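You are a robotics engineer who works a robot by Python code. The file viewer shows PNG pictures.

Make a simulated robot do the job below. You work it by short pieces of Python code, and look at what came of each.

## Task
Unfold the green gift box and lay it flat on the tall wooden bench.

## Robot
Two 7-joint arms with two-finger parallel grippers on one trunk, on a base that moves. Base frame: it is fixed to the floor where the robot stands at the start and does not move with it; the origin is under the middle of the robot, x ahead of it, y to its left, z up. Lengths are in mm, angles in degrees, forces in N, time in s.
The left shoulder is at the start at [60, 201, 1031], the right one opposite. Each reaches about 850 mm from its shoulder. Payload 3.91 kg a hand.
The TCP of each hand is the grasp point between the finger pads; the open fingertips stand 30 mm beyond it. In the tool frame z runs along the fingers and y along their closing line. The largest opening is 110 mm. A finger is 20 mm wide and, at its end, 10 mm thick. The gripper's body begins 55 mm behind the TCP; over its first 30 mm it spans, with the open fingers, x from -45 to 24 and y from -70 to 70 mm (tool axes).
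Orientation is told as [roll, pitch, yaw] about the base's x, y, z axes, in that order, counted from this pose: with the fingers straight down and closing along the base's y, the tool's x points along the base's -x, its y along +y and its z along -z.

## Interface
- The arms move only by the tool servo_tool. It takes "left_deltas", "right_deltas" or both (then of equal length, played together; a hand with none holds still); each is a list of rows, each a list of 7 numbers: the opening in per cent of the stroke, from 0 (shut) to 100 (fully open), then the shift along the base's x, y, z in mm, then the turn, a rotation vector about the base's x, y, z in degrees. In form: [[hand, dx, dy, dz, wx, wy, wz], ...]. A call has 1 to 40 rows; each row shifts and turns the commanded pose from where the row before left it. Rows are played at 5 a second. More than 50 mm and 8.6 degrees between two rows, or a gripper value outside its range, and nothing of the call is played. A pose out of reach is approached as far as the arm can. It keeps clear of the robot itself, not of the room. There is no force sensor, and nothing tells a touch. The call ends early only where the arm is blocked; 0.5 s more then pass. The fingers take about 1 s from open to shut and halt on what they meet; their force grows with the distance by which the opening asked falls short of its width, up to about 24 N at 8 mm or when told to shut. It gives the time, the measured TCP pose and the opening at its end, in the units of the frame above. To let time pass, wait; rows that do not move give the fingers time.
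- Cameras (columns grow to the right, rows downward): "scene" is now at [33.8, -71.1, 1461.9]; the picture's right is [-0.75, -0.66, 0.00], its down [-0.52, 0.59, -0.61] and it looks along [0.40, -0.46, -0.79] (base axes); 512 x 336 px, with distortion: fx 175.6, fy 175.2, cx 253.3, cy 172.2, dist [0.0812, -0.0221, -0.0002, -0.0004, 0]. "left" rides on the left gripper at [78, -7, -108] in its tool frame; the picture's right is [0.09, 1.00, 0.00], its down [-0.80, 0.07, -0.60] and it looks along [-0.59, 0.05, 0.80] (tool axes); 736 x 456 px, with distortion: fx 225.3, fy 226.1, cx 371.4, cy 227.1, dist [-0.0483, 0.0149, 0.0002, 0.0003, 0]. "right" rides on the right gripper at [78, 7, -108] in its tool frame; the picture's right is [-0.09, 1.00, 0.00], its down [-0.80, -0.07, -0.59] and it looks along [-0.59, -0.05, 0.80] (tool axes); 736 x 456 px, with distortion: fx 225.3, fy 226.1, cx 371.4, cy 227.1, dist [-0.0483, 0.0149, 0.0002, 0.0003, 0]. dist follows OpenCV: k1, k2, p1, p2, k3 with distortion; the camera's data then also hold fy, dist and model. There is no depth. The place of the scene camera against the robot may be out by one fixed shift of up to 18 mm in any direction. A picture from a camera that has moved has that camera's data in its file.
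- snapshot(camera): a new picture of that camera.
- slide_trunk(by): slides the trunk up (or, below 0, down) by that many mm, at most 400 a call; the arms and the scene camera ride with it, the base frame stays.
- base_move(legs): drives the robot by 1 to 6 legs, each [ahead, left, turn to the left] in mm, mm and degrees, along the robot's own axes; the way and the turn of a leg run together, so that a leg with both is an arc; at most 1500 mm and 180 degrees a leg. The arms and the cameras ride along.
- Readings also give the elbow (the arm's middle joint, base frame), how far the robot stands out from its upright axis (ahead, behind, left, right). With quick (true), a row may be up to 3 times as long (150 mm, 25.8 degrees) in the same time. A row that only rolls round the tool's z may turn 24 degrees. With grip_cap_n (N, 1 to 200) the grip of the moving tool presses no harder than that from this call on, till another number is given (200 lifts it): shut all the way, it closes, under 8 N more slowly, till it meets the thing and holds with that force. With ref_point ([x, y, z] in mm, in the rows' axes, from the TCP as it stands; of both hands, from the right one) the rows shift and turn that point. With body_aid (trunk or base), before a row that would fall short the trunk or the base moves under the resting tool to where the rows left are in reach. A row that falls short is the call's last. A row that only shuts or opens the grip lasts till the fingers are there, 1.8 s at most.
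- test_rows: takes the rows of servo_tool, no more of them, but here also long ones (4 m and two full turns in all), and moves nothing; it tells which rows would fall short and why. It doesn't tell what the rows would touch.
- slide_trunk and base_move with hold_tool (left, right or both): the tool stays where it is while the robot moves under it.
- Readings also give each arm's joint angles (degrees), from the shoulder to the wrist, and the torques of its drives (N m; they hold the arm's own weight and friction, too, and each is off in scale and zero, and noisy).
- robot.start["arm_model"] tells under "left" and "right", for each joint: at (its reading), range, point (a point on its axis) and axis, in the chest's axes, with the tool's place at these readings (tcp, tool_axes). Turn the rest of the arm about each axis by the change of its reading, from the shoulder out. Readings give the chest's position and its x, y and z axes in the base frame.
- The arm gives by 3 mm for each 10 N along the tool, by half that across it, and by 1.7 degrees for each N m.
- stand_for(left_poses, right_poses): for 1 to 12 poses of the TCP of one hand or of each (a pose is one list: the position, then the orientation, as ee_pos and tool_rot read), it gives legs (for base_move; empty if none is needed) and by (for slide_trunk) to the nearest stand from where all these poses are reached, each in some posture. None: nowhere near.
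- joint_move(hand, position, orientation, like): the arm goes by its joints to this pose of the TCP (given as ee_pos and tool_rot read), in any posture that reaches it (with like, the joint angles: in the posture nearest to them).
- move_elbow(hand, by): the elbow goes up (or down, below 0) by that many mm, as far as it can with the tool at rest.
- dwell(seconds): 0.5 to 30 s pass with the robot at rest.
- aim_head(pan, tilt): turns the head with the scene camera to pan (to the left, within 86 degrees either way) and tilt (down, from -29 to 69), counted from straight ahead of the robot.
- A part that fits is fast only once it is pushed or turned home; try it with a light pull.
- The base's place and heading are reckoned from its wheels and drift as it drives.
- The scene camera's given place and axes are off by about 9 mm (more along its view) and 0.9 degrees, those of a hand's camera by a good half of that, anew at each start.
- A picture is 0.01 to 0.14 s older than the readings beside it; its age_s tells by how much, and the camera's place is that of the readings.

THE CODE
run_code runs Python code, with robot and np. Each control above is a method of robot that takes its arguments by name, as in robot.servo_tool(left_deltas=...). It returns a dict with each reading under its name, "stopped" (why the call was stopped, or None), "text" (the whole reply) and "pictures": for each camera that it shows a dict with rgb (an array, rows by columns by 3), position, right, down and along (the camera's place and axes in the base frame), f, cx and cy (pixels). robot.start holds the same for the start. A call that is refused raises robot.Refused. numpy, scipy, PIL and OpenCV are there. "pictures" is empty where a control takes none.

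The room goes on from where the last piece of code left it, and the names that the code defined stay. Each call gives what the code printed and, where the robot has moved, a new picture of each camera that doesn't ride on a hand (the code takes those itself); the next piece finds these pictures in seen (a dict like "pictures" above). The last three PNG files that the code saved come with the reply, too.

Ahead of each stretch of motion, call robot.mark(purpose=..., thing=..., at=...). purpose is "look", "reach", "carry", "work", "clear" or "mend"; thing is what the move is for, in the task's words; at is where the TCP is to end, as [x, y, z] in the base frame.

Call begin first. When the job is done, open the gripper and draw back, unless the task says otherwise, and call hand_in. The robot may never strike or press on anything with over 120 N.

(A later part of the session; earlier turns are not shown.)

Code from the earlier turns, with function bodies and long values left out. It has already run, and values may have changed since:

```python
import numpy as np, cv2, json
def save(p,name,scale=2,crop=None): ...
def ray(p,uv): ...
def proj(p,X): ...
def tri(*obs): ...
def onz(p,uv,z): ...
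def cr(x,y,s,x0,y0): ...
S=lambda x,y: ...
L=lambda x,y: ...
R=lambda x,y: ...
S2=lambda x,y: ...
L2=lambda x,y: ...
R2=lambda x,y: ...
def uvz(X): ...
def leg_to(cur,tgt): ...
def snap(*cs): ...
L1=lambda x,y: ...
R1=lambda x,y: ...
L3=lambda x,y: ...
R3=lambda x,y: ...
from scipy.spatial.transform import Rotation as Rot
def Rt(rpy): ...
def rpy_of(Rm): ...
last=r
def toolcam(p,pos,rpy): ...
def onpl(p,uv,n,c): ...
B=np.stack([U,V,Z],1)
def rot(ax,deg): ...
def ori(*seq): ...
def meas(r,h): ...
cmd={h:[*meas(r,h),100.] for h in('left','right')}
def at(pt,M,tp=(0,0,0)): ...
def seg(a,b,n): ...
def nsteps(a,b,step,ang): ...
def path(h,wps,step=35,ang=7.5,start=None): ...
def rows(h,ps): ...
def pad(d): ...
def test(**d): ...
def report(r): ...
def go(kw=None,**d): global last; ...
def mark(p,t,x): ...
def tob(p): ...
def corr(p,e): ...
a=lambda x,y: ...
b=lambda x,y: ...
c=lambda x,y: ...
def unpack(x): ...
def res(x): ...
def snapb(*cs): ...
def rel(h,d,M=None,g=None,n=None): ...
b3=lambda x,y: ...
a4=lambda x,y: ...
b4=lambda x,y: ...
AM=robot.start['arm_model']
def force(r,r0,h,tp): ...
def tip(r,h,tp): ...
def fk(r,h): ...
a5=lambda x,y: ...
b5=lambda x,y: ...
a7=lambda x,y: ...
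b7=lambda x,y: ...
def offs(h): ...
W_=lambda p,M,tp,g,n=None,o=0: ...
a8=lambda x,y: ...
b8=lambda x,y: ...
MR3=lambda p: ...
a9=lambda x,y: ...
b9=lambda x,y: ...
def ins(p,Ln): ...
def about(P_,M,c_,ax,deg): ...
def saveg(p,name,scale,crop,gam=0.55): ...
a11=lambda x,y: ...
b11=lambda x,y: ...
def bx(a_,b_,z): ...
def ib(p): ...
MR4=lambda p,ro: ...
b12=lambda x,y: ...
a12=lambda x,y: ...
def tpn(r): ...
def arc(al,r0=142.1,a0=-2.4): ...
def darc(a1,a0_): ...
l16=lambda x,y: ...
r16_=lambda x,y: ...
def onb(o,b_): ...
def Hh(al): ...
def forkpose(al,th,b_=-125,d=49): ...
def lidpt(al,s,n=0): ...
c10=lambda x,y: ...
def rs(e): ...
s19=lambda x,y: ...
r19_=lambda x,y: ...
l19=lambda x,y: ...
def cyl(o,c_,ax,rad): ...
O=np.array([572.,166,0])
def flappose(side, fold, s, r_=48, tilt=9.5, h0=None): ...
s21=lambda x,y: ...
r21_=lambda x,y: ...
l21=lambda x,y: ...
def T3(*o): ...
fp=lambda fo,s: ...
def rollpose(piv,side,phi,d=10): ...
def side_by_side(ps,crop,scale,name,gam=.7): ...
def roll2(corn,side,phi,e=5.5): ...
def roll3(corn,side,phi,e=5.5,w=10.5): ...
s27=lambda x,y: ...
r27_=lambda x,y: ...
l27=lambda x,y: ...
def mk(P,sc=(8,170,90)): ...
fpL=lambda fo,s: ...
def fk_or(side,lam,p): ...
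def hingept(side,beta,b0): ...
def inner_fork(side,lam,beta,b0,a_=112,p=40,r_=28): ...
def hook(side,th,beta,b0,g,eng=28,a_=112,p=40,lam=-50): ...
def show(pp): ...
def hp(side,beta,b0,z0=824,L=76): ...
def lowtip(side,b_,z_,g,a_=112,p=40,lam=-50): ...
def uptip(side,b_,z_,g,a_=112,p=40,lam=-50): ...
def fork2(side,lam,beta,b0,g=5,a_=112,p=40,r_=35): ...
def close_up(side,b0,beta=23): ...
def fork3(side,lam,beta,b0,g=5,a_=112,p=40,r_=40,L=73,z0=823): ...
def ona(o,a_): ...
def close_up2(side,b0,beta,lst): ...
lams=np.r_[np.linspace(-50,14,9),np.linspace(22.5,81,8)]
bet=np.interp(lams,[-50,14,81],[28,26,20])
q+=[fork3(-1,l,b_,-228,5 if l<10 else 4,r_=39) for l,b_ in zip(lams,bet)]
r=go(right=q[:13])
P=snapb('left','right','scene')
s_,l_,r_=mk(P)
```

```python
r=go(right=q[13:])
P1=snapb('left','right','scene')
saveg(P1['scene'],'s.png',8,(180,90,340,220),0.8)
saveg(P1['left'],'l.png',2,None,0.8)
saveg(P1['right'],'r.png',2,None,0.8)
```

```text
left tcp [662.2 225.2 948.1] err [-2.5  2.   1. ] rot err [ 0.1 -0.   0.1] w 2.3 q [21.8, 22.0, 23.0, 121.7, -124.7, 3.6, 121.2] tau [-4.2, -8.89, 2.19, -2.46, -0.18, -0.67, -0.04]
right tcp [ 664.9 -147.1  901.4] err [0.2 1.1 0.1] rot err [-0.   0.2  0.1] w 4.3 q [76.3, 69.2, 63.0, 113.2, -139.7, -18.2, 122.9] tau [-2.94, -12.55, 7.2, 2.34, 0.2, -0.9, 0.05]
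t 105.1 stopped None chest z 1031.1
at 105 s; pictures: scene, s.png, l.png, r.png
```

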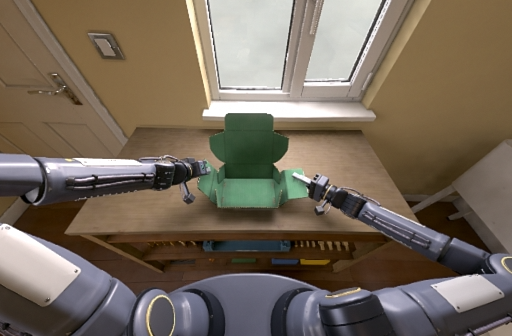

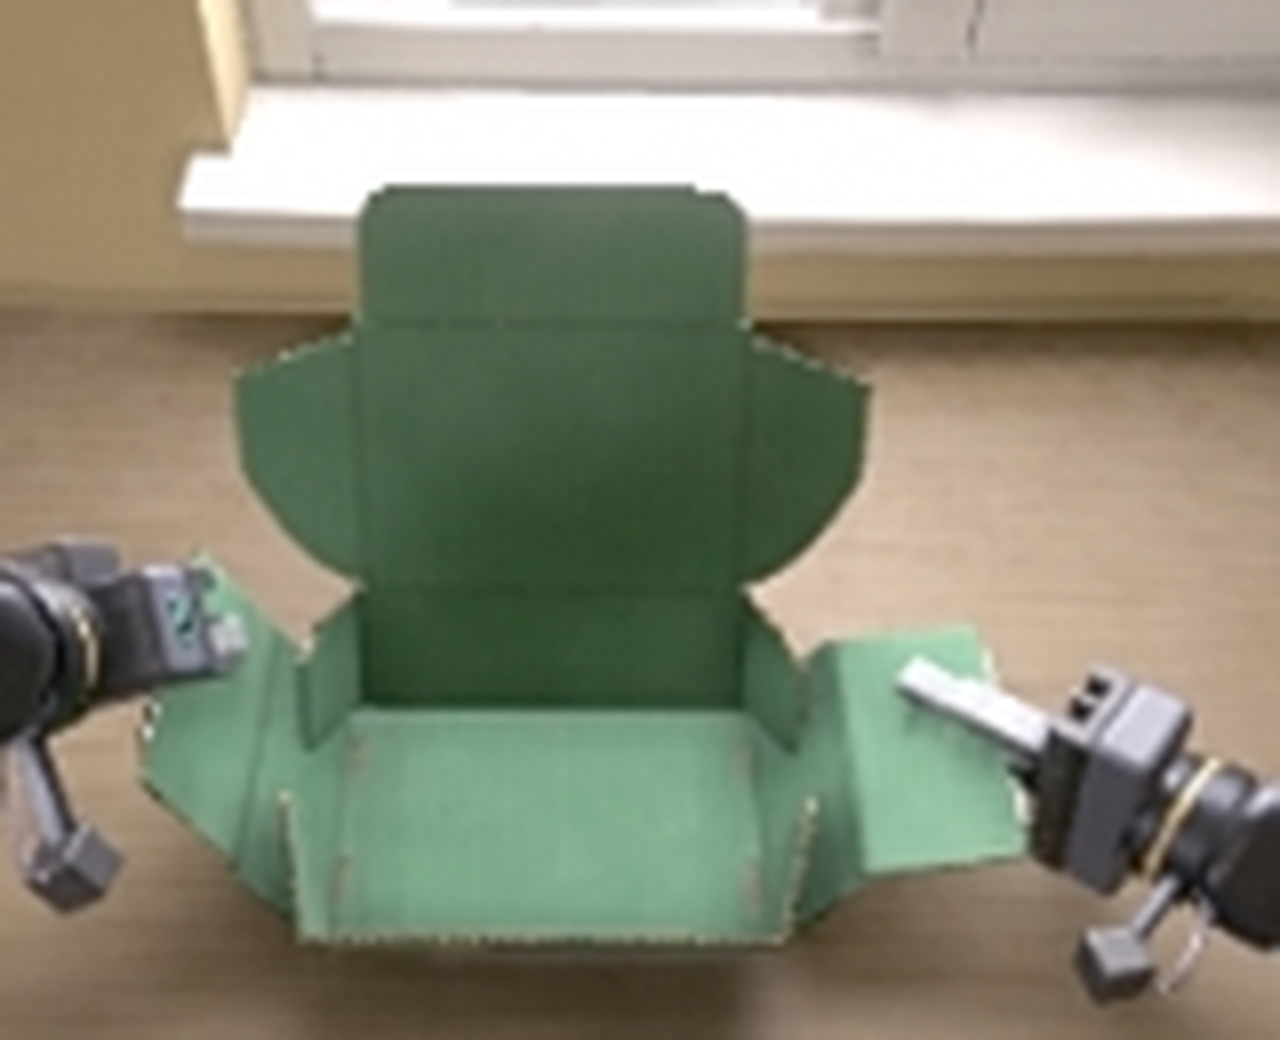

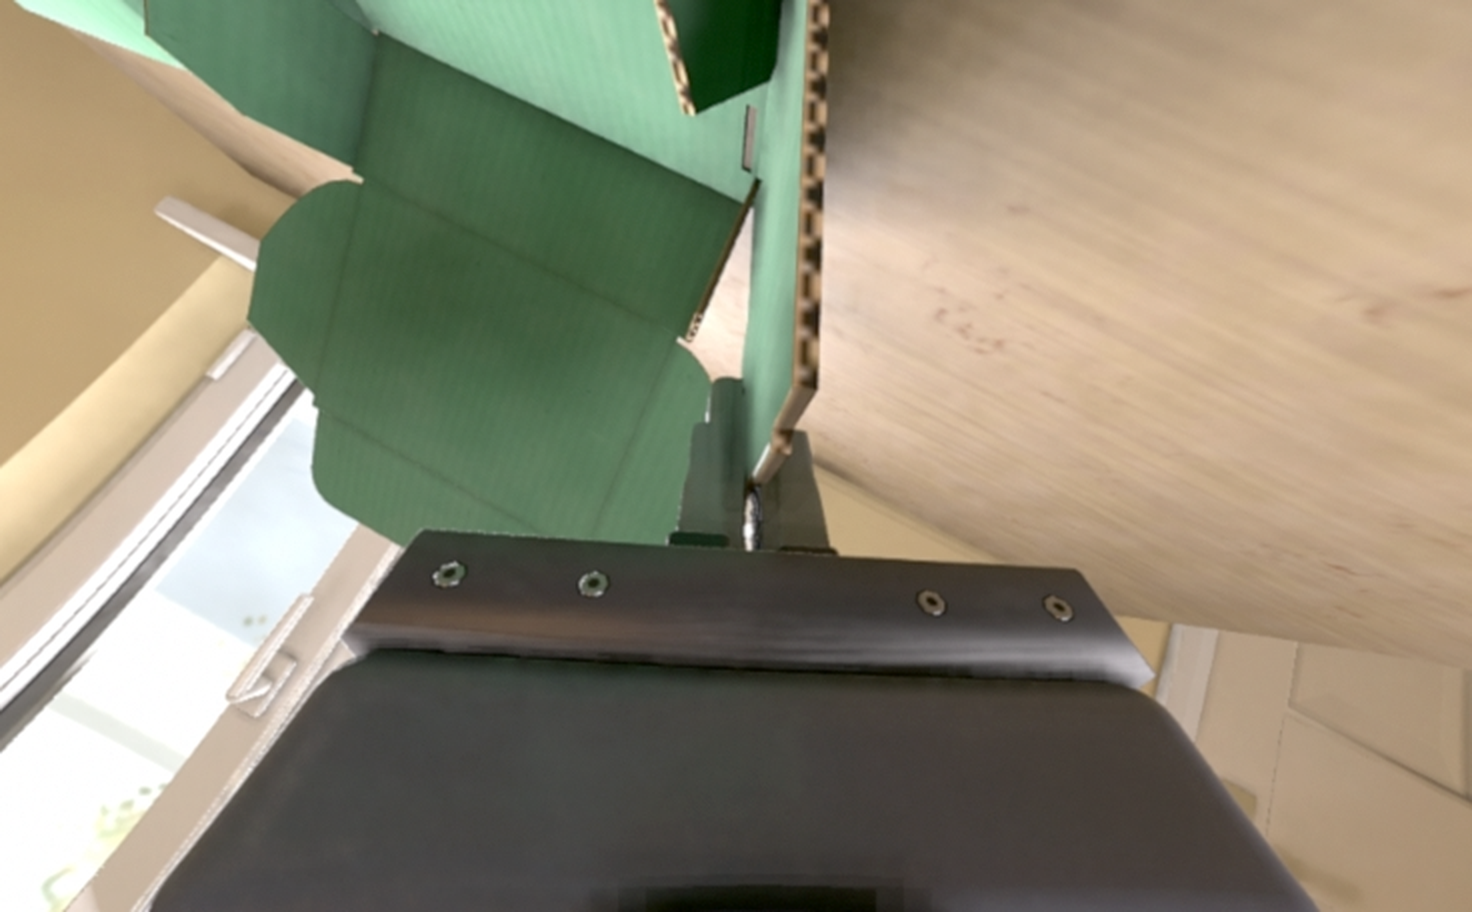

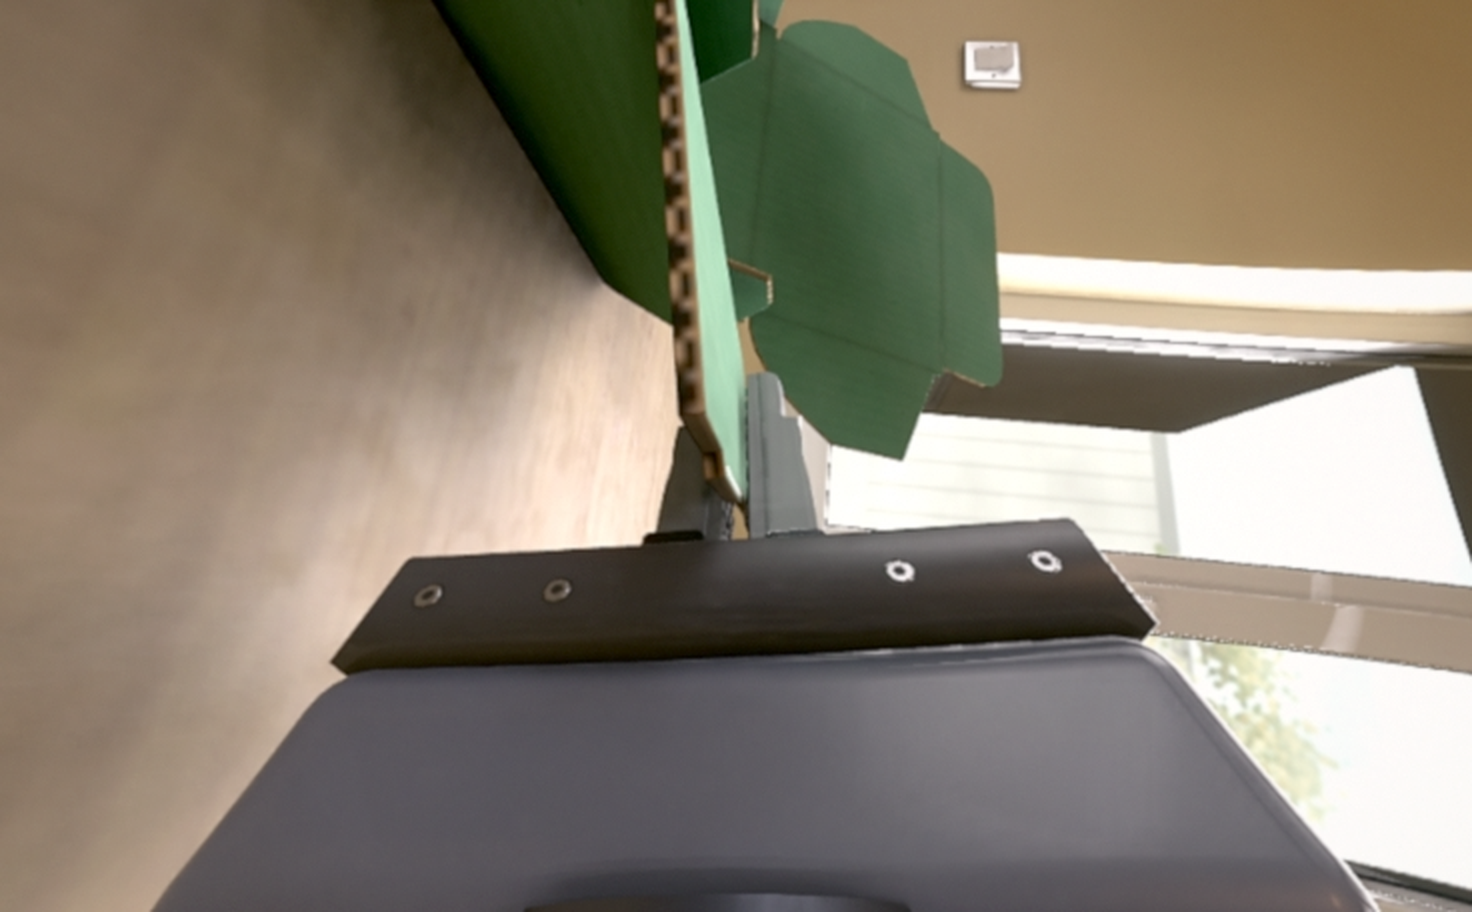

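```python
s_,l_,r_=mk(P1,(8,180,90))
print('free back',T3(s_(972,625),l_(18,2)),'free front',T3(s_(1030,855),r_(695,410)))
print('hinge back',ona(s_(838,642),143),'hinge front',ona(s_(868,872),4))
print('base back outer',onz(*r_(603,281),821)-O, ona(r_(603,281),147))
print('floor back right',T3(s_(742,712),l_(376,33)))
```

```text
free back (array([ 140.7, -328.6,  907.4]), [0.6, 0.6]) free front (array([   6.1, -332.2,  905. ]), [0.5, 0.5])
hinge back [ 143.  -261.8  890.6] hinge front [   4.  -260.   891.9]
base back outer [ 146.7 -224.1  821. ] [ 147.  -223.9  820.9]
floor back right (array([ 144.9, -217. ,  826.1]), [1.7, 1.7])
at 105 s; pictures: none, as the robot has not moved
```

```python
q2=[fork3(-1,l,b_,-223,g,r_=rr) for l,b_,g,rr in zip(np.linspace(73,33,6),np.linspace(25,31,6),(4,5,8,14,20,24),(39,39,40,44,54,72))]
Mp=ori(('v',-45))
def backpush(th,al,b_=-85,r_=85,gap=0,g=0,M=Mp):
    t,a=np.radians([th,al]);C=np.array([0,0,821.])+rot('v',-al)@[147,0,4]
    d=np.array([np.cos(t),0,np.sin(t)]);n=np.array([-np.sin(t),0,np.cos(t)])
    p=C+r_*d+n*(10*abs(M[:,0]@n)+gap);return [at(bx(p[0],b_,p[2]),M,(0,0,30)),M,g]
M1=fk_or(-1,25,41);M2=fk_or(-1,17,42)
w1=[at(bx(114,-298,975),M1,(0,0,30)),M1,24];w2=[at(bx(122,-255,975),M2,(0,0,30)),M2,15]
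q2+=[w1,w2]+path('right',[backpush(62,0,gap=12)],start=w2,step=42)
show(q2)
test(right=q2)
mark('reach','back wall and lid of the green gift box',q2[-1][0])
r=go(right=q2)
P=snapb('left','right','scene')
saveg(P['scene'],'s.png',8,(180,90,340,220),0.8)
saveg(P['left'],'l.png',2,None,0.8)
saveg(P['right'],'r.png',2,None,0.8)
```

```text
0 g 4 tip+ [ 112.  -290.5  902.7] tip- [ 112.  -291.8  898.5] z [ 0.64  0.73 -0.22] x [-0.77  0.61 -0.19]
1 g 5 tip+ [ 112.  -289.4  907.5] tip- [ 112.  -291.7  902.5] z [ 0.64  0.69 -0.32] x [-0.77  0.58 -0.27]
2 g 8 tip+ [ 112.  -287.7  913.3] tip- [ 112.  -292.5  905.9] z [ 0.64  0.64 -0.42] x [-0.77  0.54 -0.35]
3 g 14 tip+ [ 112.  -286.1  921.8] tip- [ 112.  -296.2  910.1] z [ 0.64  0.58 -0.5 ] x [-0.77  0.49 -0.42]
4 g 20 tip+ [ 112.  -286.4  934.3] tip- [ 112.  -303.   919.9] z [ 0.64  0.5  -0.58] x [-0.77  0.42 -0.49]
5 g 24 tip+ [ 112.  -288.7  953.1] tip- [ 112.  -310.9  938.8] z [ 0.64  0.42 -0.64] x [-0.77  0.35 -0.54]
6 g 24 tip+ [ 114.  -286.   980.6] tip- [ 114.  -310.   969.4] z [ 0.66  0.32 -0.68] x [-0.75  0.28 -0.59]
7 g 15 tip+ [ 122.  -247.1  977.4] tip- [ 122.  -262.9  972.6] z [ 0.67  0.22 -0.71] x [-0.74  0.2  -0.64]
8 g 12.0 tip+ [ 132.3 -214.6  962.8] tip- [ 132.4 -227.4  959.7] z [ 0.68  0.17 -0.72] x [-0.74  0.16 -0.66]
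9 g 9.0 tip+ [ 142.7 -182.1  948.5] tip- [ 142.7 -191.9  946.7] z [ 0.68  0.13 -0.72] x [-0.73  0.12 -0.67]
10 g 6.0 tip+ [ 153.  -149.7  934.4] tip- [ 153.1 -156.3  933.6] z [ 0.69  0.09 -0.72] x [-0.72  0.08 -0.69]
11 g 3.0 tip+ [ 163.4 -117.4  920.6] tip- [ 163.4 -120.7  920.4] z [ 0.7   0.04 -0.71] x [-0.71  0.04 -0.7 ]
12 g 0.0 tip+ [173.7 -85.  907.1] tip- [173.7 -85.  907.1] z [ 0.71 -0.   -0.71] x [-0.71 -0.   -0.71]
every row is in reach
left tcp [662.6 226.8 948.3] err [-2.1  3.7  1.2] rot err [ 0.   0.1 -0.1] w 2.3 q [22.1, 22.3, 23.3, 121.7, -124.7, 3.8, 121.1] tau [-4.35, -11.26, 2.41, -4.54, -0.26, -0.16, -0.06]
right tcp [721.3  86.  926.2] err [-3.3  5.  -2.1] rot err [ 0.1 -0.3 -0. ] w 0.1 q [-75.1, 74.1, -65.9, 98.6, -109.0, -15.9, 159.5] tau [-3.26, -14.7, -4.85, -2.88, 0.05, 0.8, 0.03]
t 109.4 stopped None chest z 1030.7
at 109 s; pictures: scene, s.png, l.png, r.png
```

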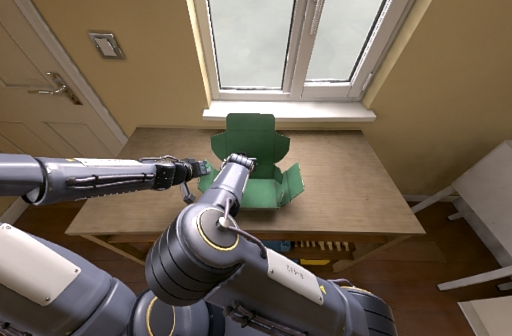

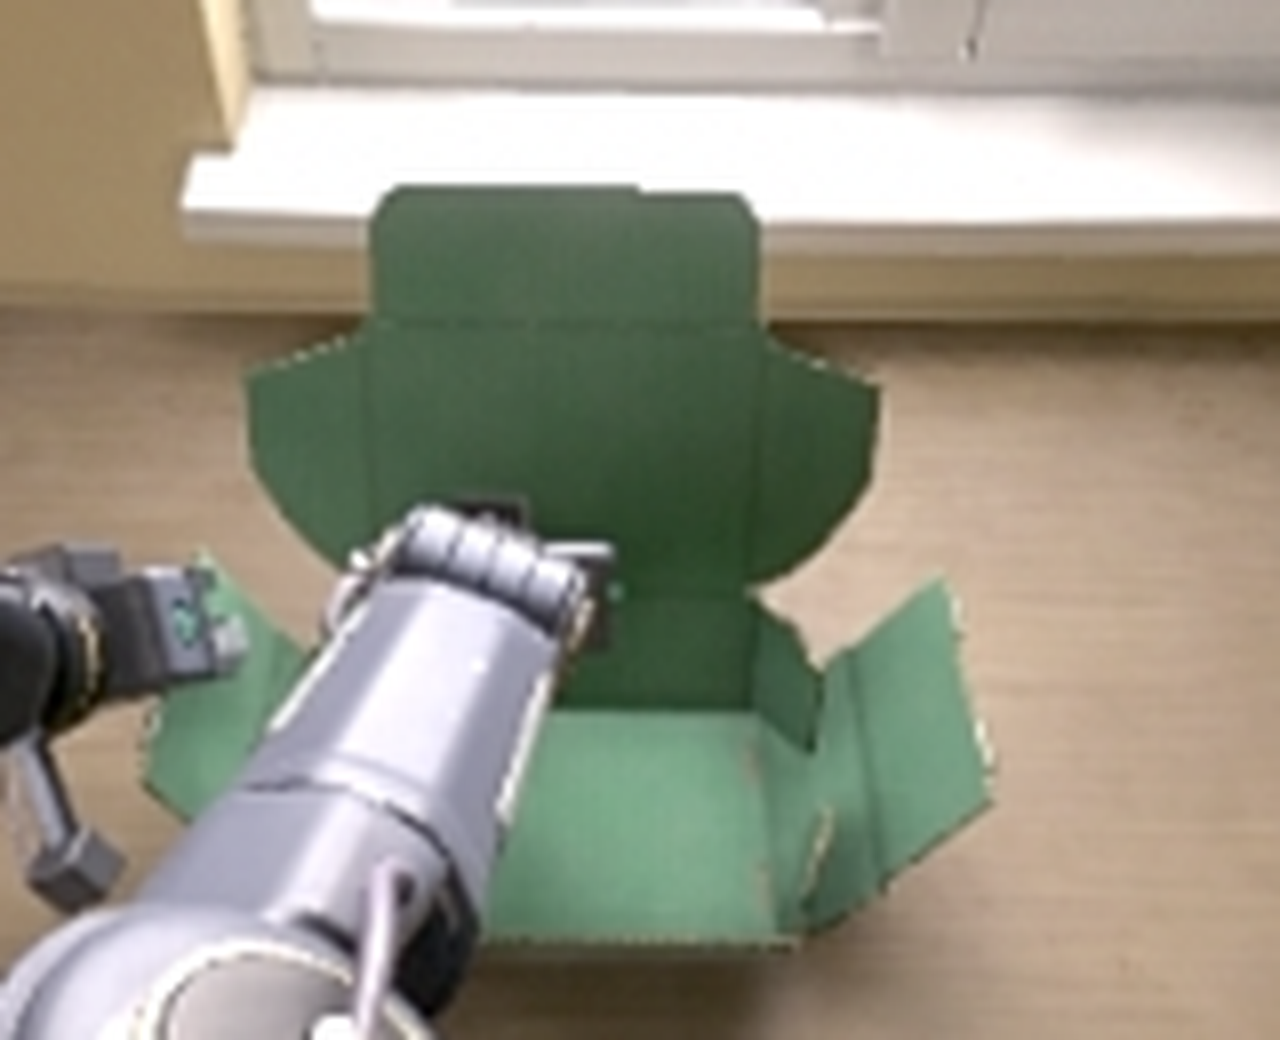

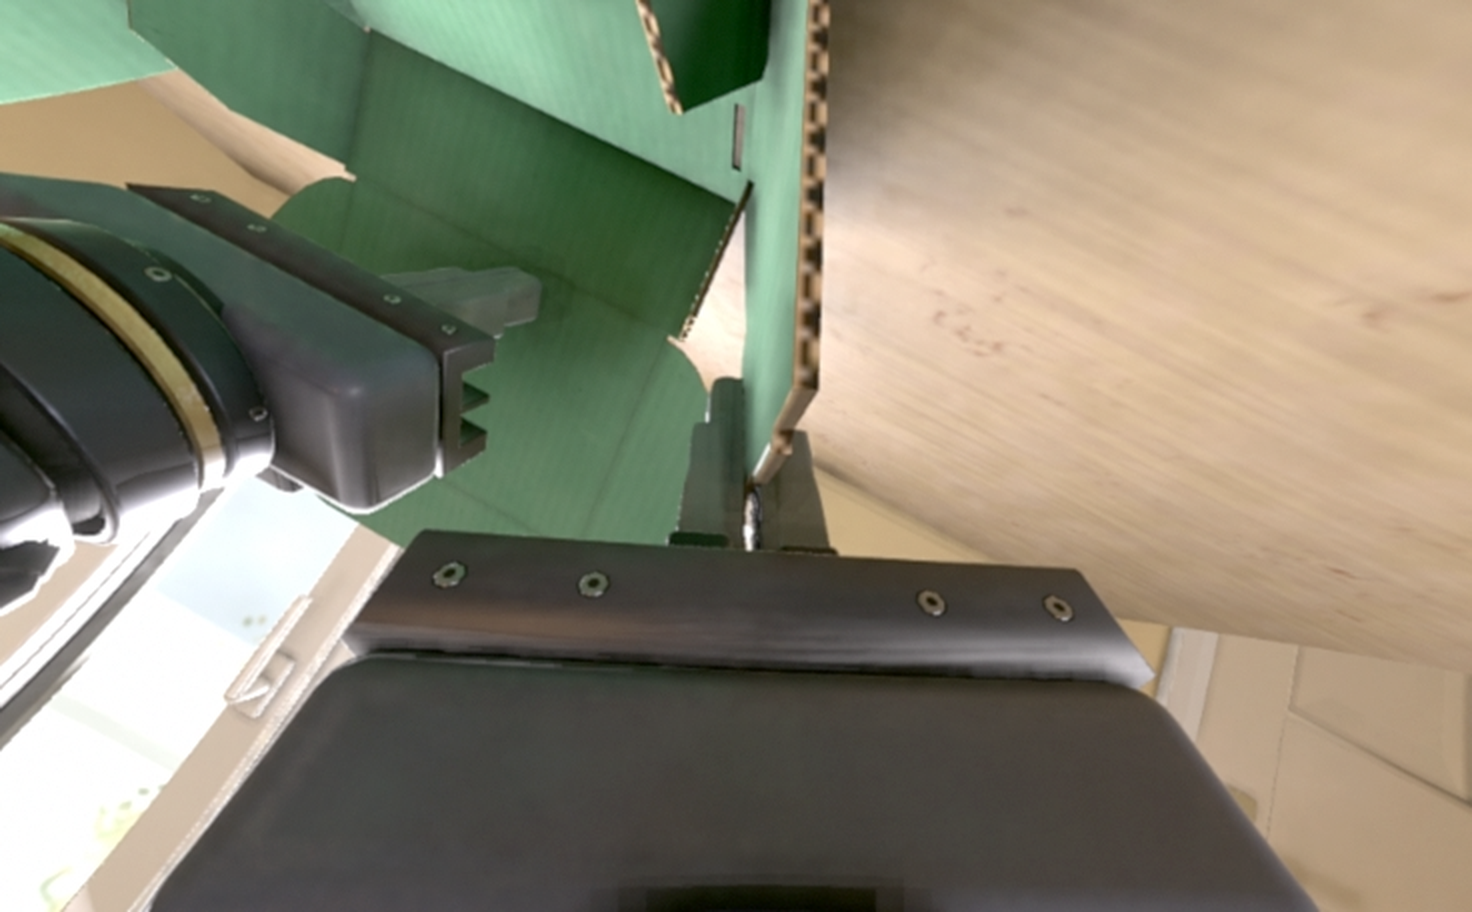

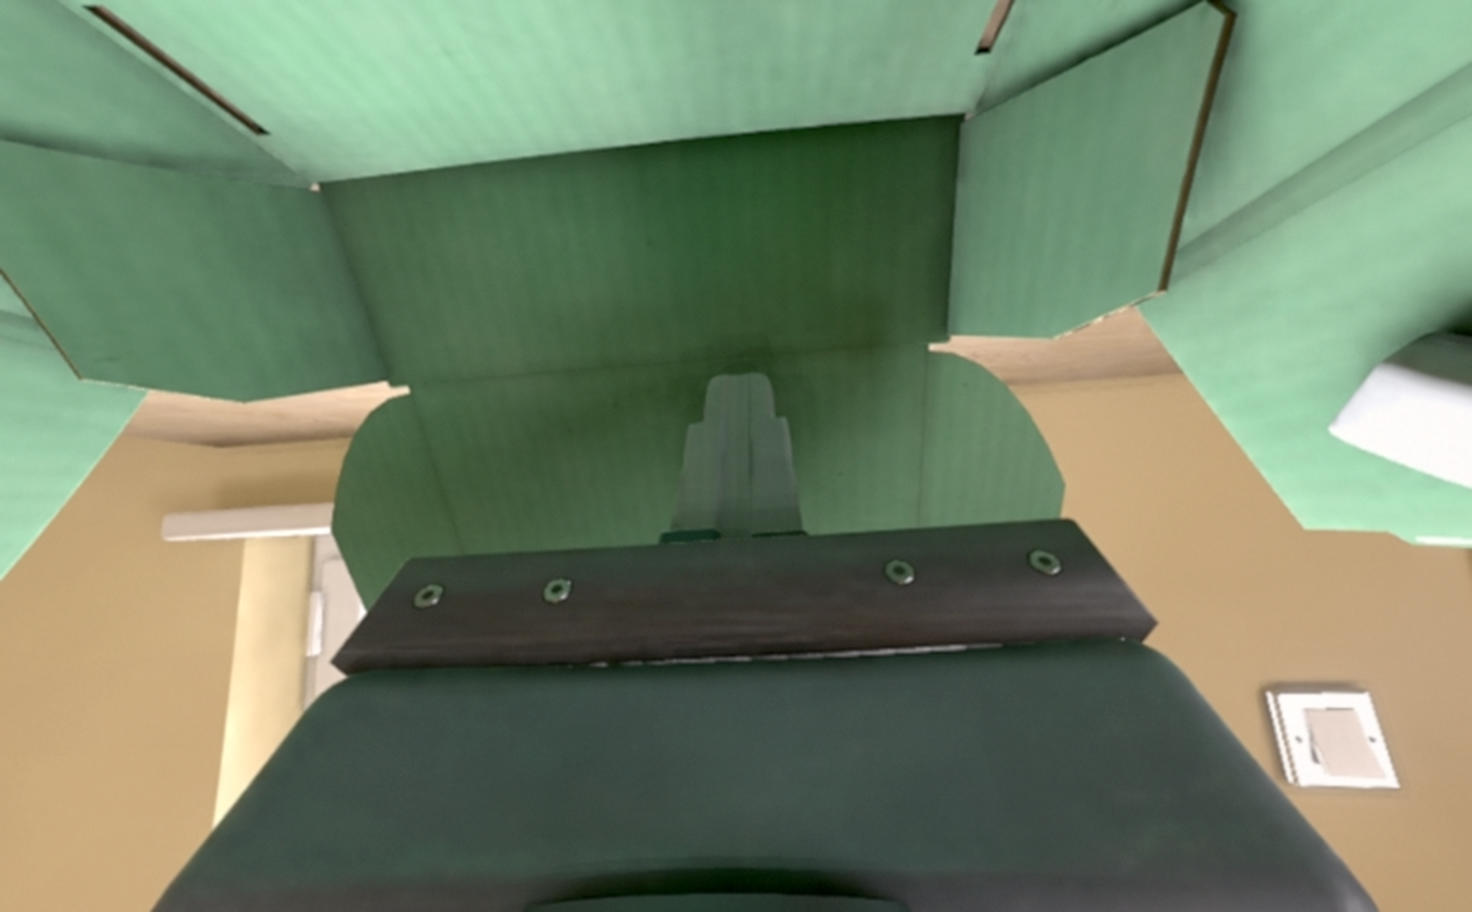

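```python
s_,l_,r_=mk(P,(8,180,90))
print('right hinge back',T3(r_(147,392),l_(172,66)))
print('right free back',ona(s_(940,577),141),'front',ona(s_(993,800),7),'hinge front',ona(s_(884,885),3))
print('floor back right',T3(r_(316,186),l_(367,30)))
print('floor back left',T3(r_(967,116),l_(737,204)))
print('lid hinge',T3(r_(409,390),l_(356,178)),T3(r_(929,346),l_(668,340)))
for h in('left','right'): print(h,AM[h]['range'],B.T@np.array(r[h+'_elbow']) if h+'_elbow' in r else None)
print([k for k in r])
L0=[cmd['left'][0].copy(),cmd['left'][1].copy(),0.]
def tiltL(al,piv=None,d=(0,0,0)):
    piv=bx(0,0,821) if piv is None else piv
    Q=rot('v',-al);return [piv+Q@(L0[0]-piv)+np.array(d,float),Q@L0[1],0.]
ths=np.linspace(60,-10,10);als=np.interp(-ths,[-42,10],[0,17])
pR=[backpush(t,a) for t,a in zip(ths,als)];pL=[tiltL(a) for a in als]
show(pR);test(left=pL,right=pR)
```

```text
right hinge back (array([ 136.5, -258.7,  899.1]), [1.0, 1.0])
right free back [ 141.  -302.   946.6] front [   7.  -302.9  952.5] hinge front [   3.  -267.7  882.2]
floor back right (array([ 143.3, -217.7,  828.6]), [0.8, 0.8])
floor back left (array([145.4,  -3. , 826.9]), [0.1, 0.1])
lid hinge (array([ 184.7, -216. ,  887.1]), [0.2, 0.2]) (array([185.7,  -9.7, 888. ]), [1.2, 1.2])
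left [[-129.0, 129.0], [-84.0, 118.0], [-147.0, 147.0], [2.0, 152.0], [-164.0, 164.0], [-115.0, 115.0], [-172.0, 172.0]] [ 336.12  406.09 1310.  ]
right [[-129.0, 129.0], [-84.0, 118.0], [-147.0, 147.0], [2.0, 152.0], [-164.0, 164.0], [-115.0, 115.0], [-172.0, 172.0]] [ 305.15  112.51 1228.1 ]
['stopped', 'text', 'time', 'left_ee_pos', 'left_tool_rot', 'left_grip_width', 'left_joint angles', 'left_joint torques', 'left_elbow', 'right_ee_pos', 'right_tool_rot', 'right_grip_width', 'right_joint angles', 'right_joint torques', 'right_elbow', "right joints allow a turn about the tool's z of", 'trunk travel left (down, up)', 'robot x, y, heading', 'stands out', 'chest position', 'chest axes', 'head pan, tilt', 'pictures']
0 g 0 tip+ [187.3 -85.  899.9] tip- [187.3 -85.  899.9] z [ 0.71  0.   -0.71] x [-0.71  0.   -0.71]
1 g 0 tip+ [198.1 -85.  893. ] tip- [198.1 -85.  893. ] z [ 0.71  0.   -0.71] x [-0.71  0.   -0.71]
2 g 0 tip+ [207.6 -85.  884.6] tip- [207.6 -85.  884.6] z [ 0.71  0.   -0.71] x [-0.71  0.   -0.71]
3 g 0 tip+ [214.1 -85.  881.4] tip- [214.1 -85.  881.4] z [ 0.71  0.   -0.71] x [-0.71  0.   -0.71]
4 g 0 tip+ [219.4 -85.  879.5] tip- [219.4 -85.  879.5] z [ 0.71  0.   -0.71] x [-0.71  0.   -0.71]
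5 g 0 tip+ [223.3 -85.  876.8] tip- [223.3 -85.  876.8] z [ 0.71  0.   -0.71] x [-0.71  0.   -0.71]
6 g 0 tip+ [225.9 -85.  873.6] tip- [225.9 -85.  873.6] z [ 0.71  0.   -0.71] x [-0.71  0.   -0.71]
7 g 0 tip+ [227.  -85.  869.8] tip- [227.  -85.  869.8] z [ 0.71  0.   -0.71] x [-0.71  0.   -0.71]
8 g 0 tip+ [226.6 -85.  865.6] tip- [226.6 -85.  865.6] z [ 0.71  0.   -0.71] x [-0.71  0.   -0.71]
9 g 0 tip+ [224.5 -85.  861.1] tip- [224.5 -85.  861.1] z [ 0.71  0.   -0.71] x [-0.71  0.   -0.71]
every row is in reach
at 109 s; pictures: scene
```

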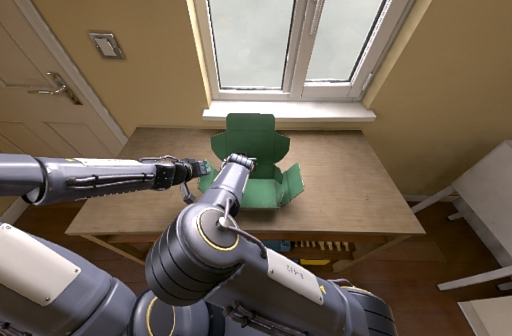

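```python
mark('work','back wall and lid of the green gift box',pR[-1][0])
r0=last
r=go(left=pL,right=pR)
P=snapb('left','right','scene')
saveg(P['scene'],'s.png',6,(160,90,360,230),0.8)
saveg(P['left'],'l.png',2,None,0.8)
saveg(P['right'],'r.png',2,None,0.8)
```

```text
left tcp [623.1 223.9 969.3] err [-0.7  0.8  0.6] rot err [0.3 0.3 0.1] w 2.3 q [61.6, 33.7, 68.2, 137.0, -155.0, 30.4, 132.1] tau [-3.72, -10.67, 3.92, -3.85, -0.87, 0.49, -0.09]
right tcp [775.4  83.3 881.1] err [ 0.   2.3 -1.2] rot err [ 0.  -0.1  0.1] w 0.1 q [-64.9, 80.5, -62.9, 88.3, -103.6, -15.0, 155.5] tau [-4.18, -15.4, -4.82, -2.42, -0.01, 0.51, 0.04]
t 112.5 stopped None chest z 1030.9
at 113 s; pictures: scene, s.png, l.png, r.png
```

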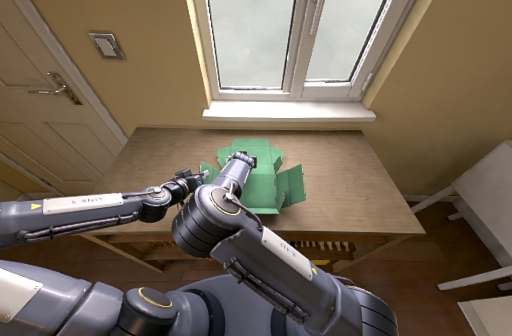

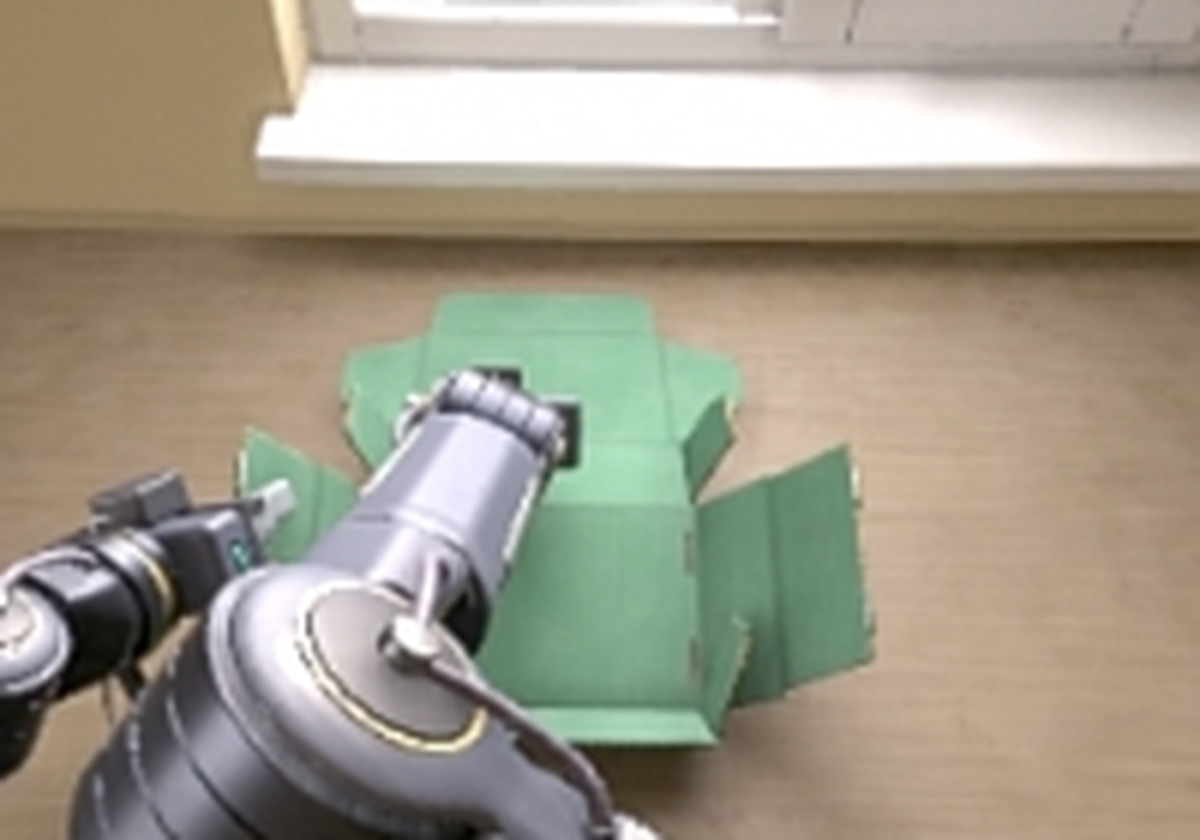

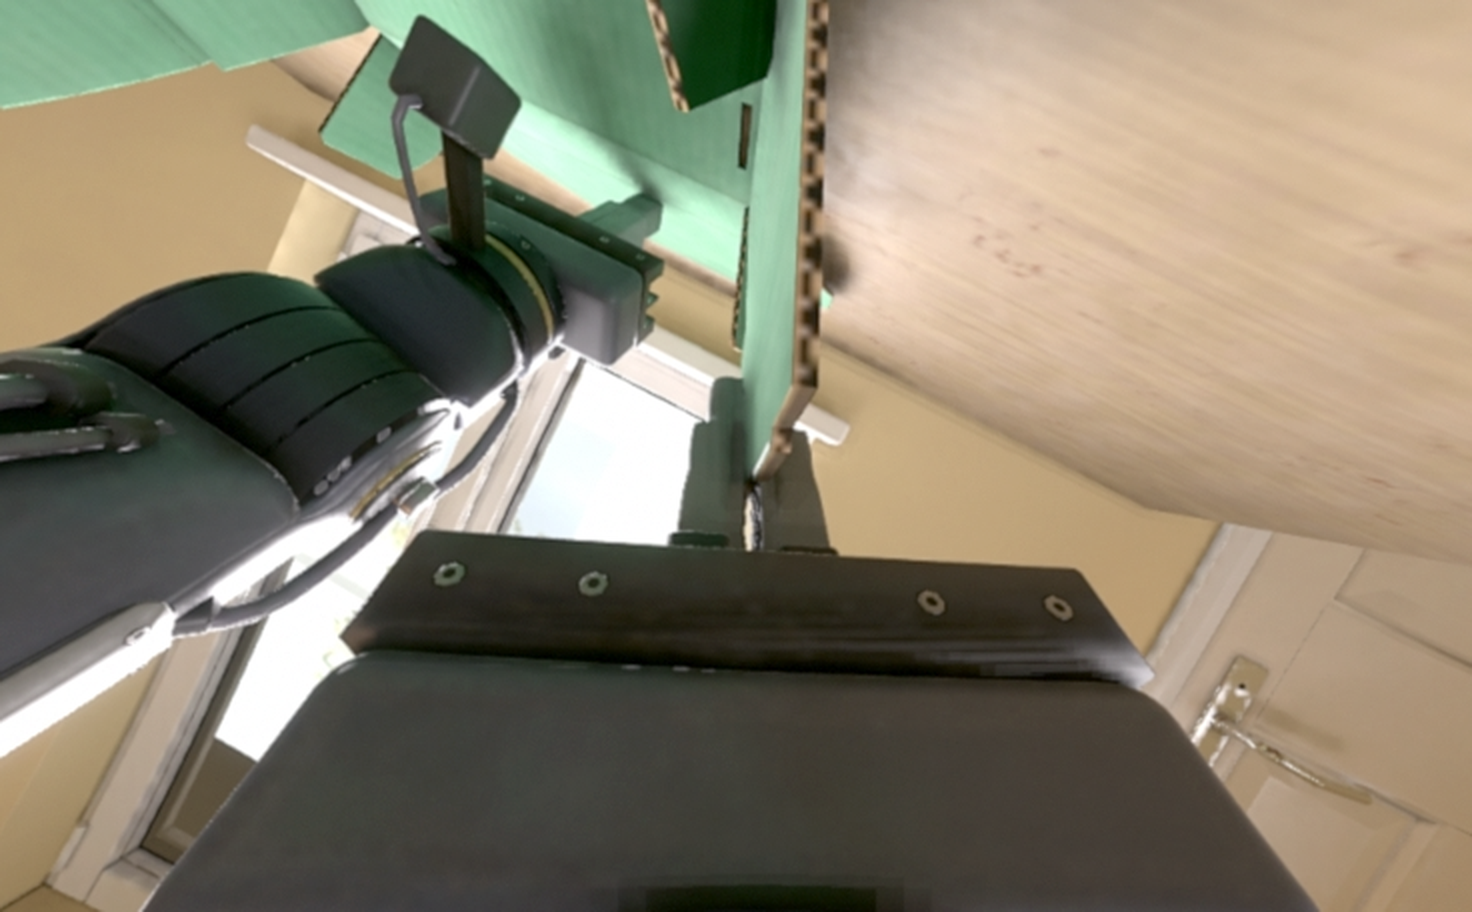

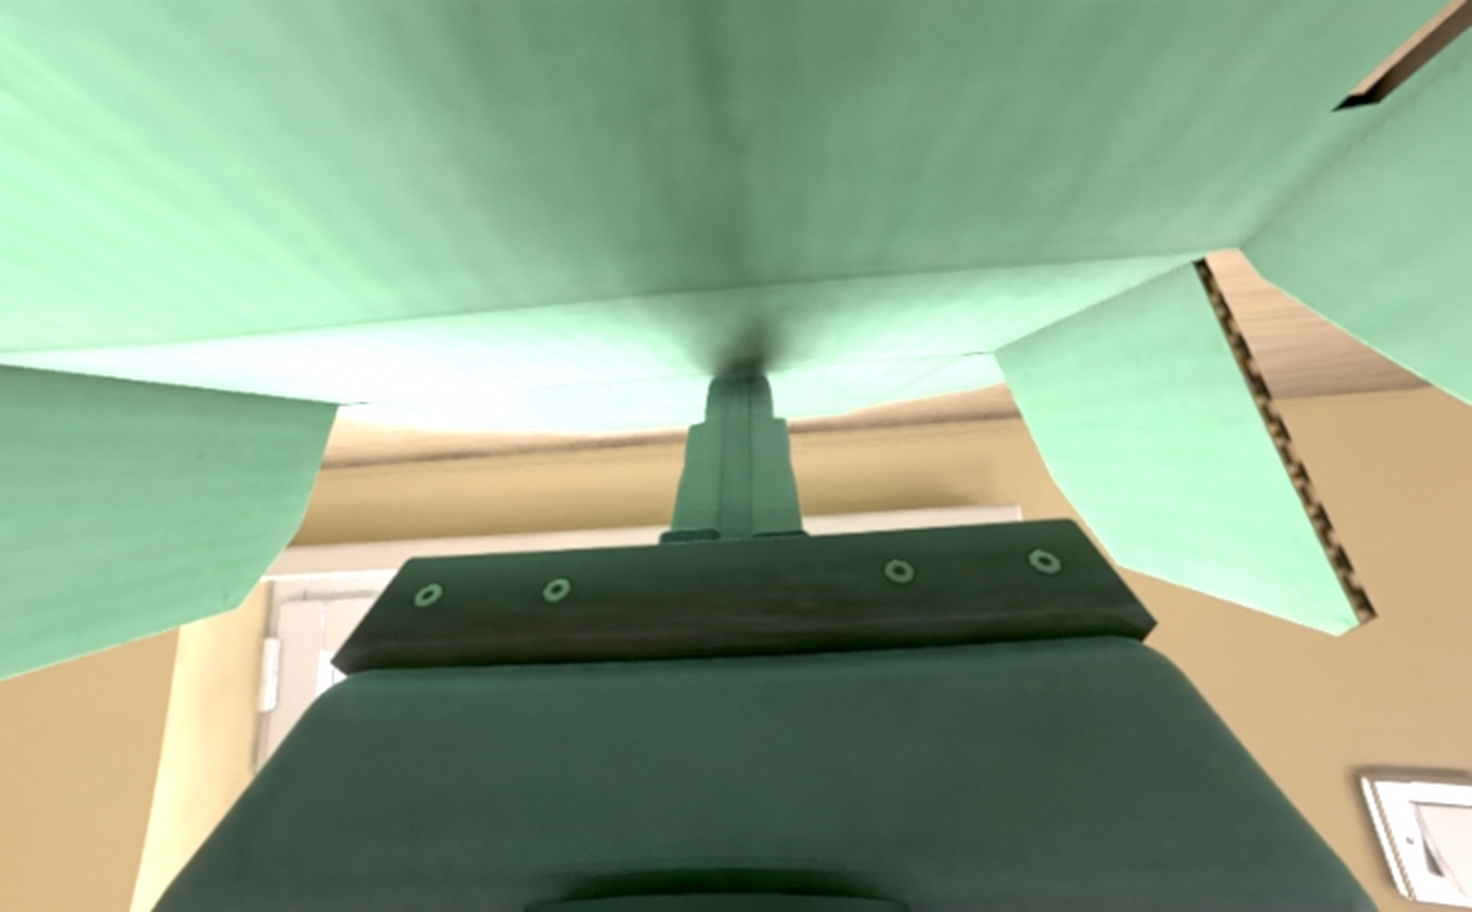

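```python
s_,l_,r_=mk(P,(6,160,90))
print('back crease right',T3(s_(696,505),l_(371,28)))
print('lid crease right',T3(s_(684,445),r_(337,405)))
print('back crease left (r cam)',onb(r_(1238,249),0), 'lid crease left',onb(r_(995,351),-3))
print('front crease right',onb(s_(700,707),-222), ib(onz(*s_(700,707),824)))
print('tuck crease right',onb(s_(660,336),-212),'end',onb(s_(640,297),-200))
print(ib(tip(r,'right',(10,0,30))))
```

```text
back crease right (array([ 142.8, -225.8,  864.7]), [0.6, 0.6])
lid crease right (array([ 209.7, -223. ,  853.7]), [0.8, 0.8])
back crease left (r cam) [140.    0.  865.7] lid crease left [209.3  -3.  855.1]
front crease right [   2.3 -222.   822.6] [   1.5 -221.8  824. ]
tuck crease right [ 330.6 -212.   852.1] end [ 402.  -200.   831.5]
[217.6 -82.7 852.8]
at 113 s; pictures: none, as the robot has not moved
```

```python
from scipy.optimize import least_squares
def fkq(h,q,r=None,dz=0):
    r=r or last;m=AM[h];Rm=np.eye(3);t=np.zeros(3);Ps=[]
    for i in range(7):
        p=Rm@m['point'][i]+t;a_=Rm@m['axis'][i];Ps.append(p)
        Q=Rot.from_rotvec(a_/np.linalg.norm(a_)*np.radians(q[i]-m['at'][i])).as_matrix();Rm=Q@Rm;t=Q@(t-p)+p
    C=B.T@np.array(r['chest axes']).T;c0=B.T@np.array(r['chest position'])+[0,0,dz]
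    return np.array(Ps)@C.T+c0,C@(Rm@m['tcp']+t)+c0,C@Rm@np.array(m['tool_axes']).T
Ps,t,M=fkq('right',last['right_joint angles']);print(Ps.round(),t.round(),M.round(2),meas(last,'right')[1].round(2))
def ikq(h,p,M,q0,w=0.02,dz=0):
    rg=np.array(AM[h]['range'])
    def f(q):
        Ps,t,Mq=fkq(h,q,dz=dz);return np.r_[t-p,3*np.degrees(Rot.from_matrix(Mq@M.T).as_rotvec()),w*(q-q0)]
    s=least_squares(f,np.clip(q0,rg[:,0]+1,rg[:,1]-1),bounds=(rg[:,0],rg[:,1]));return s.x,np.linalg.norm(s.fun[:6])
def fwM(gam,psi=25,yaw=90): return ori(('z',yaw),('u',psi),('v',-gam))
def fw(gam,F,g,r_=35,b_=-105,psi=25,yaw=90,off=0):
    t=np.radians(gam);p=np.array([F[0],b_,F[1]])+r_*np.array([-np.sin(t),0,np.cos(t)])+off*np.array([np.cos(t),0,np.sin(t)])
    M=fwM(gam,psi,yaw);return [at(bx(*p),M,(0,0,30)),M,g]
rng=np.random.default_rng(0)
for yaw in(90,-90):
  for nm,ps in(('pre',fw(27,(1,823),30,r_=90,yaw=yaw)),('end',fw(100,(-30,860),0,yaw=yaw))):
    print(yaw,nm)
    for q0 in([0,20,0,110,-100,20,100],[60,40,60,120,-100,20,0],[60,40,60,120,60,40,0],[90,60,60,130,0,-40,0],[90,60,60,130,0,40,0],last['right_joint angles']):
        q,e=ikq('right',ps[0],ps[1],np.array(q0,float));print('  ',q.round(),round(e,1),'elbow',fkq('right',q)[0][3].round(),'wrist',fkq('right',q)[0][5].round())
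```

```text
[[ 223.  -95.  880.]
 [ 223. -149. 1031.]
 [ 265.  -70. 1078.]
 [ 362.  116. 1187.]
 [ 447.  106. 1136.]
 [ 628.   83. 1026.]
 [ 678.   83.  977.]] [773.  83. 882.] [[-0.71  0.    0.71]
 [ 0.    1.   -0.  ]
 [-0.71 -0.   -0.71]] [[-0.71 -0.    0.71]
 [-0.    1.    0.  ]
 [-0.71  0.   -0.71]]
90 pre
   [ -34.   23.   -5.  135. -128.    6.   57.] 0.0 elbow [ 333. -185. 1349.] wrist [ 435.  -38. 1093.]
   [  23.   43.   64.  135. -102.   42.   18.] 0.0 elbow [ 435. -316. 1235.] wrist [ 435.  -38. 1093.]
   [  24.   44.   66.  135. -102.   43.   18.] 0.1 elbow [ 439. -319. 1229.] wrist [ 436.  -38. 1093.]
   [  19.   38.   59.  135. -101.   37.   20.] 0.1 elbow [ 422. -303. 1257.] wrist [ 436.  -38. 1093.]
   [  28.   51.   73.  135. -103.   52.   15.] 0.0 elbow [ 459. -335. 1187.] wrist [ 436.  -38. 1093.]
   [-91.  62. -80. 135. -77. -51.  27.] 0.0 elbow [ 216.   75. 1284.] wrist [ 436.  -38. 1093.]
90 end
   [ -75.  108.  -17.  134. -121.  115.  129.] 0.0 elbow [ 303.  179. 1041.] wrist [298. -38. 817.]
   [  25.  106.   16.  134.  -61. -113. -172.] 0.1 elbow [ 518. -245.  896.] wrist [298. -38. 817.]
   [ 62. 118.  21. 134. 105.  76.  -7.] 0.0 elbow [ 364. -342.  792.] wrist [298. -38. 817.]
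   [  23.  105.   15.  134.  -59. -115. -171.] 0.0 elbow [ 524. -236.  903.] wrist [298. -38. 817.]
   [ 62. 118.  21. 134. 105.  76.  -7.] 0.0 elbow [ 364. -342.  792.] wrist [298. -38. 817.]
   [-106.  118.  -21.  134. -108.   85.  143.] 0.0 elbow [136. 173. 980.] wrist [298. -38. 817.]
-90 pre
   [-50.  25. -22. 135. -36.  -4. 147.] 0.1 elbow [ 315. -153. 1357.] wrist [ 436.  -38. 1093.]
   [-41.  24. -13. 136.  20.  -4.  91.] 0.1 elbow [ 325. -170. 1353.] wrist [ 435.  -38. 1093.]
   [ 14.  34.  52. 135.  79. -31.  22.] 0.0 elbow [ 407. -287. 1279.] wrist [ 435.  -38. 1093.]
   [ 30.  59.  78. 135.  76. -60.  13.] 0.0 elbow [ 475. -343. 1146.] wrist [ 435.  -38. 1093.]
   [ 20.  39.  60. 135.  79. -38.  19.] 0.0 elbow [ 426. -307. 1252.] wrist [ 435.  -38. 1093.]
   [-56.  26. -30. 136. -59.  -7. 172.] 0.0 elbow [ 305. -136. 1359.] wrist [ 435.  -38. 1093.]
-90 end
   [ 49. 113.  20. 134. -71. -89.  -3.] 0.0 elbow [ 427. -322.  825.] wrist [298. -38. 817.]
   [ 62. 118.  21. 134. -75. -76.  -7.] 0.1 elbow [ 364. -342.  792.] wrist [298. -38. 817.]
   [ 62. 118.  21. 134. -75. -76.  -7.] 0.1 elbow [ 364. -342.  792.] wrist [298. -38. 817.]
   [ 62. 118.  21. 134. -75. -76.  -7.] 0.0 elbow [ 364. -342.  792.] wrist [298. -38. 817.]
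   [ 62. 118.  21. 134. -75. -76.  -7.] 0.1 elbow [ 363. -342.  792.] wrist [298. -38. 817.]
   [ -82.  110.  -19.  134.   63. -108.  133.] 0.0 elbow [ 262.  186. 1031.] wrist [298. -38. 817.]
at 113 s; pictures: none, as the robot has not moved
```

```python
print(last['trunk travel left (down, up)'],last['robot x, y, heading'],last['stands out'])
def circle(h,p,M,dz=0,n=24):
    # all postures round the elbow circle
    rg=np.array(AM[h]['range']);out=[]
    for k in range(n):
        q0=rng.uniform(rg[:,0]*.7,rg[:,1]*.9);q0[3]=120
        q,e=ikq(h,p,M,q0,w=.005,dz=dz)
        if e<.5: out.append((q.round(),fkq(h,q,dz=dz)[0][3].round()))
    return sorted(out,key=lambda x:x[0][0])
D=np.array([160,0,0.])
for yaw in(90,-90):
  for nm,ps in(('pre',fw(27,(1,823),30,r_=60,yaw=yaw,psi=20)),('end',fw(100,(-20,860),0,yaw=yaw,psi=20))):
    print(yaw,nm)
    for q,e in circle('right',ps[0]+D,ps[1],n=14): print('  ',q,'elbow',e-D)
```

```text
[-475.0, 115.0] [169.9, -5.8, -19.1] [642.0, 287.0, 533.0, 293.0]
90 pre
   [ -38.   45.  -25.  103.   43.   14. -116.] elbow [ 251.  -92. 1306.]
   [-28.  43. -12. 103.   6.  11. -84.] elbow [ 265. -130. 1302.]
   [-23.  42.  -6. 103. 164. -11. 116.] elbow [ 272. -149. 1298.]
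   [-20.  42.  -1. 103. -29.  12. -52.] elbow [ 276. -161. 1294.]
   [ -9.  43.  14. 103. -57.  18. -29.] elbow [ 291. -198. 1277.]
   [  3.  46.  30. 103. -74.  26. -19.] elbow [ 307. -238. 1248.]
   [  9.  49.  39. 103. -81.  32. -16.] elbow [ 318. -260. 1224.]
   [ 15.  54.  48. 103.  93. -39. 165.] elbow [ 328. -281. 1196.]
   [ 19.  58.  55. 103. -91.  45. -14.] elbow [ 335. -295. 1169.]
   [ 21.  60.  59. 103. -93.  48. -15.] elbow [ 339. -301. 1154.]
   [ 22.  63.  62. 103.  85. -51. 165.] elbow [ 343. -307. 1138.]
   [  29.   91.   90.  103. -115.   81.  -24.] elbow [ 359. -301.  971.]
   [ 129.  -52.  135.  103.   72.   25. -137.] elbow [ 229.  -25. 1298.]
90 end
   [ -51.   94.  -34.  116.   28. -102.  -69.] elbow [ 273.  107. 1100.]
   [ -51.   94.  -33.  116.   28. -102.  -69.] elbow [ 275.  105. 1101.]
   [ -43.   89.  -27.  116. -160.  106.  101.] elbow [ 311.   65. 1116.]
   [ -39.   87.  -24.  116. -164.  108.   97.] elbow [ 325.   45. 1120.]
   [ -13.   81.   -2.  116.   -9. -109. -113.] elbow [ 388.  -92. 1106.]
   [  26.   92.   31.  116.  -41.  -90. -153.] elbow [ 369. -281.  972.]
   [ 27.  92.  32. 116. 138.  89.  26.] elbow [ 366. -284.  966.]
   [  46.  108.   46.  116.  -53.  -69. -172.] elbow [ 289. -329.  855.]
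   [ 52. 114.  50. 116. 124.  62.   2.] elbow [ 255. -328.  818.]
   [ 55. 118.  52. 116. 123.  58.  -1.] elbow [ 235. -324.  799.]
-90 pre
   [-44.  47. -34. 103.  59.  18.  51.] elbow [ 242.  -64. 1305.]
   [-30.  43. -14. 103.  12.  11.  91.] elbow [ 263. -125. 1303.]
   [-27.  42. -10. 103.  -1.  11. 103.] elbow [ 267. -136. 1301.]
   [-24.  42.  -7. 103. -12.  11. 113.] elbow [ 270. -145. 1299.]
   [-19.  42.   1. 103. -33.  12. 131.] elbow [ 278. -165. 1292.]
   [-14.  42.   7. 103. 133. -15. -37.] elbow [ 284. -182. 1285.]
   [-13.  42.   8. 103. -49.  15. 144.] elbow [ 285. -184. 1284.]
   [ 12.  51.  44. 103.  96. -36. -15.] elbow [ 323. -271. 1210.]
   [ 17.  56.  52. 103.  91. -42. -14.] elbow [ 332. -289. 1182.]
   [ 22.  62.  61. 103.  86. -50. -15.] elbow [ 341. -305. 1145.]
   [ 22.  62.  61. 103.  85. -50. -15.] elbow [ 341. -305. 1144.]
   [  23.  118.  117.  103.   42. -106.  -42.] elbow [ 339. -201.  843.]
   [  29.   82.   83.  103. -109.   73.  160.] elbow [ 358. -314. 1018.]
-90 end
   [ -31.   84.  -17.  116.    9. -110.   88.] elbow [ 349.    5. 1123.]
   [ -18.   82.   -6.  116.   -5. -110.   72.] elbow [ 380.  -66. 1113.]
   [  -6.   81.    4.  116.  164.  108. -121.] elbow [ 395. -131. 1091.]
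   [  -6.   81.    4.  116.  164.  108. -121.] elbow [ 395. -131. 1091.]
   [   9.   84.   17.  116.  -29. -101.   43.] elbow [ 396. -207. 1046.]
   [  23.   91.   29.  116.  140.   92. -151.] elbow [ 374. -272.  983.]
   [ 32.  96.  36. 116. -46. -84.  21.] elbow [ 349. -303.  937.]
at 113 s; pictures: none, as the robot has not moved
```

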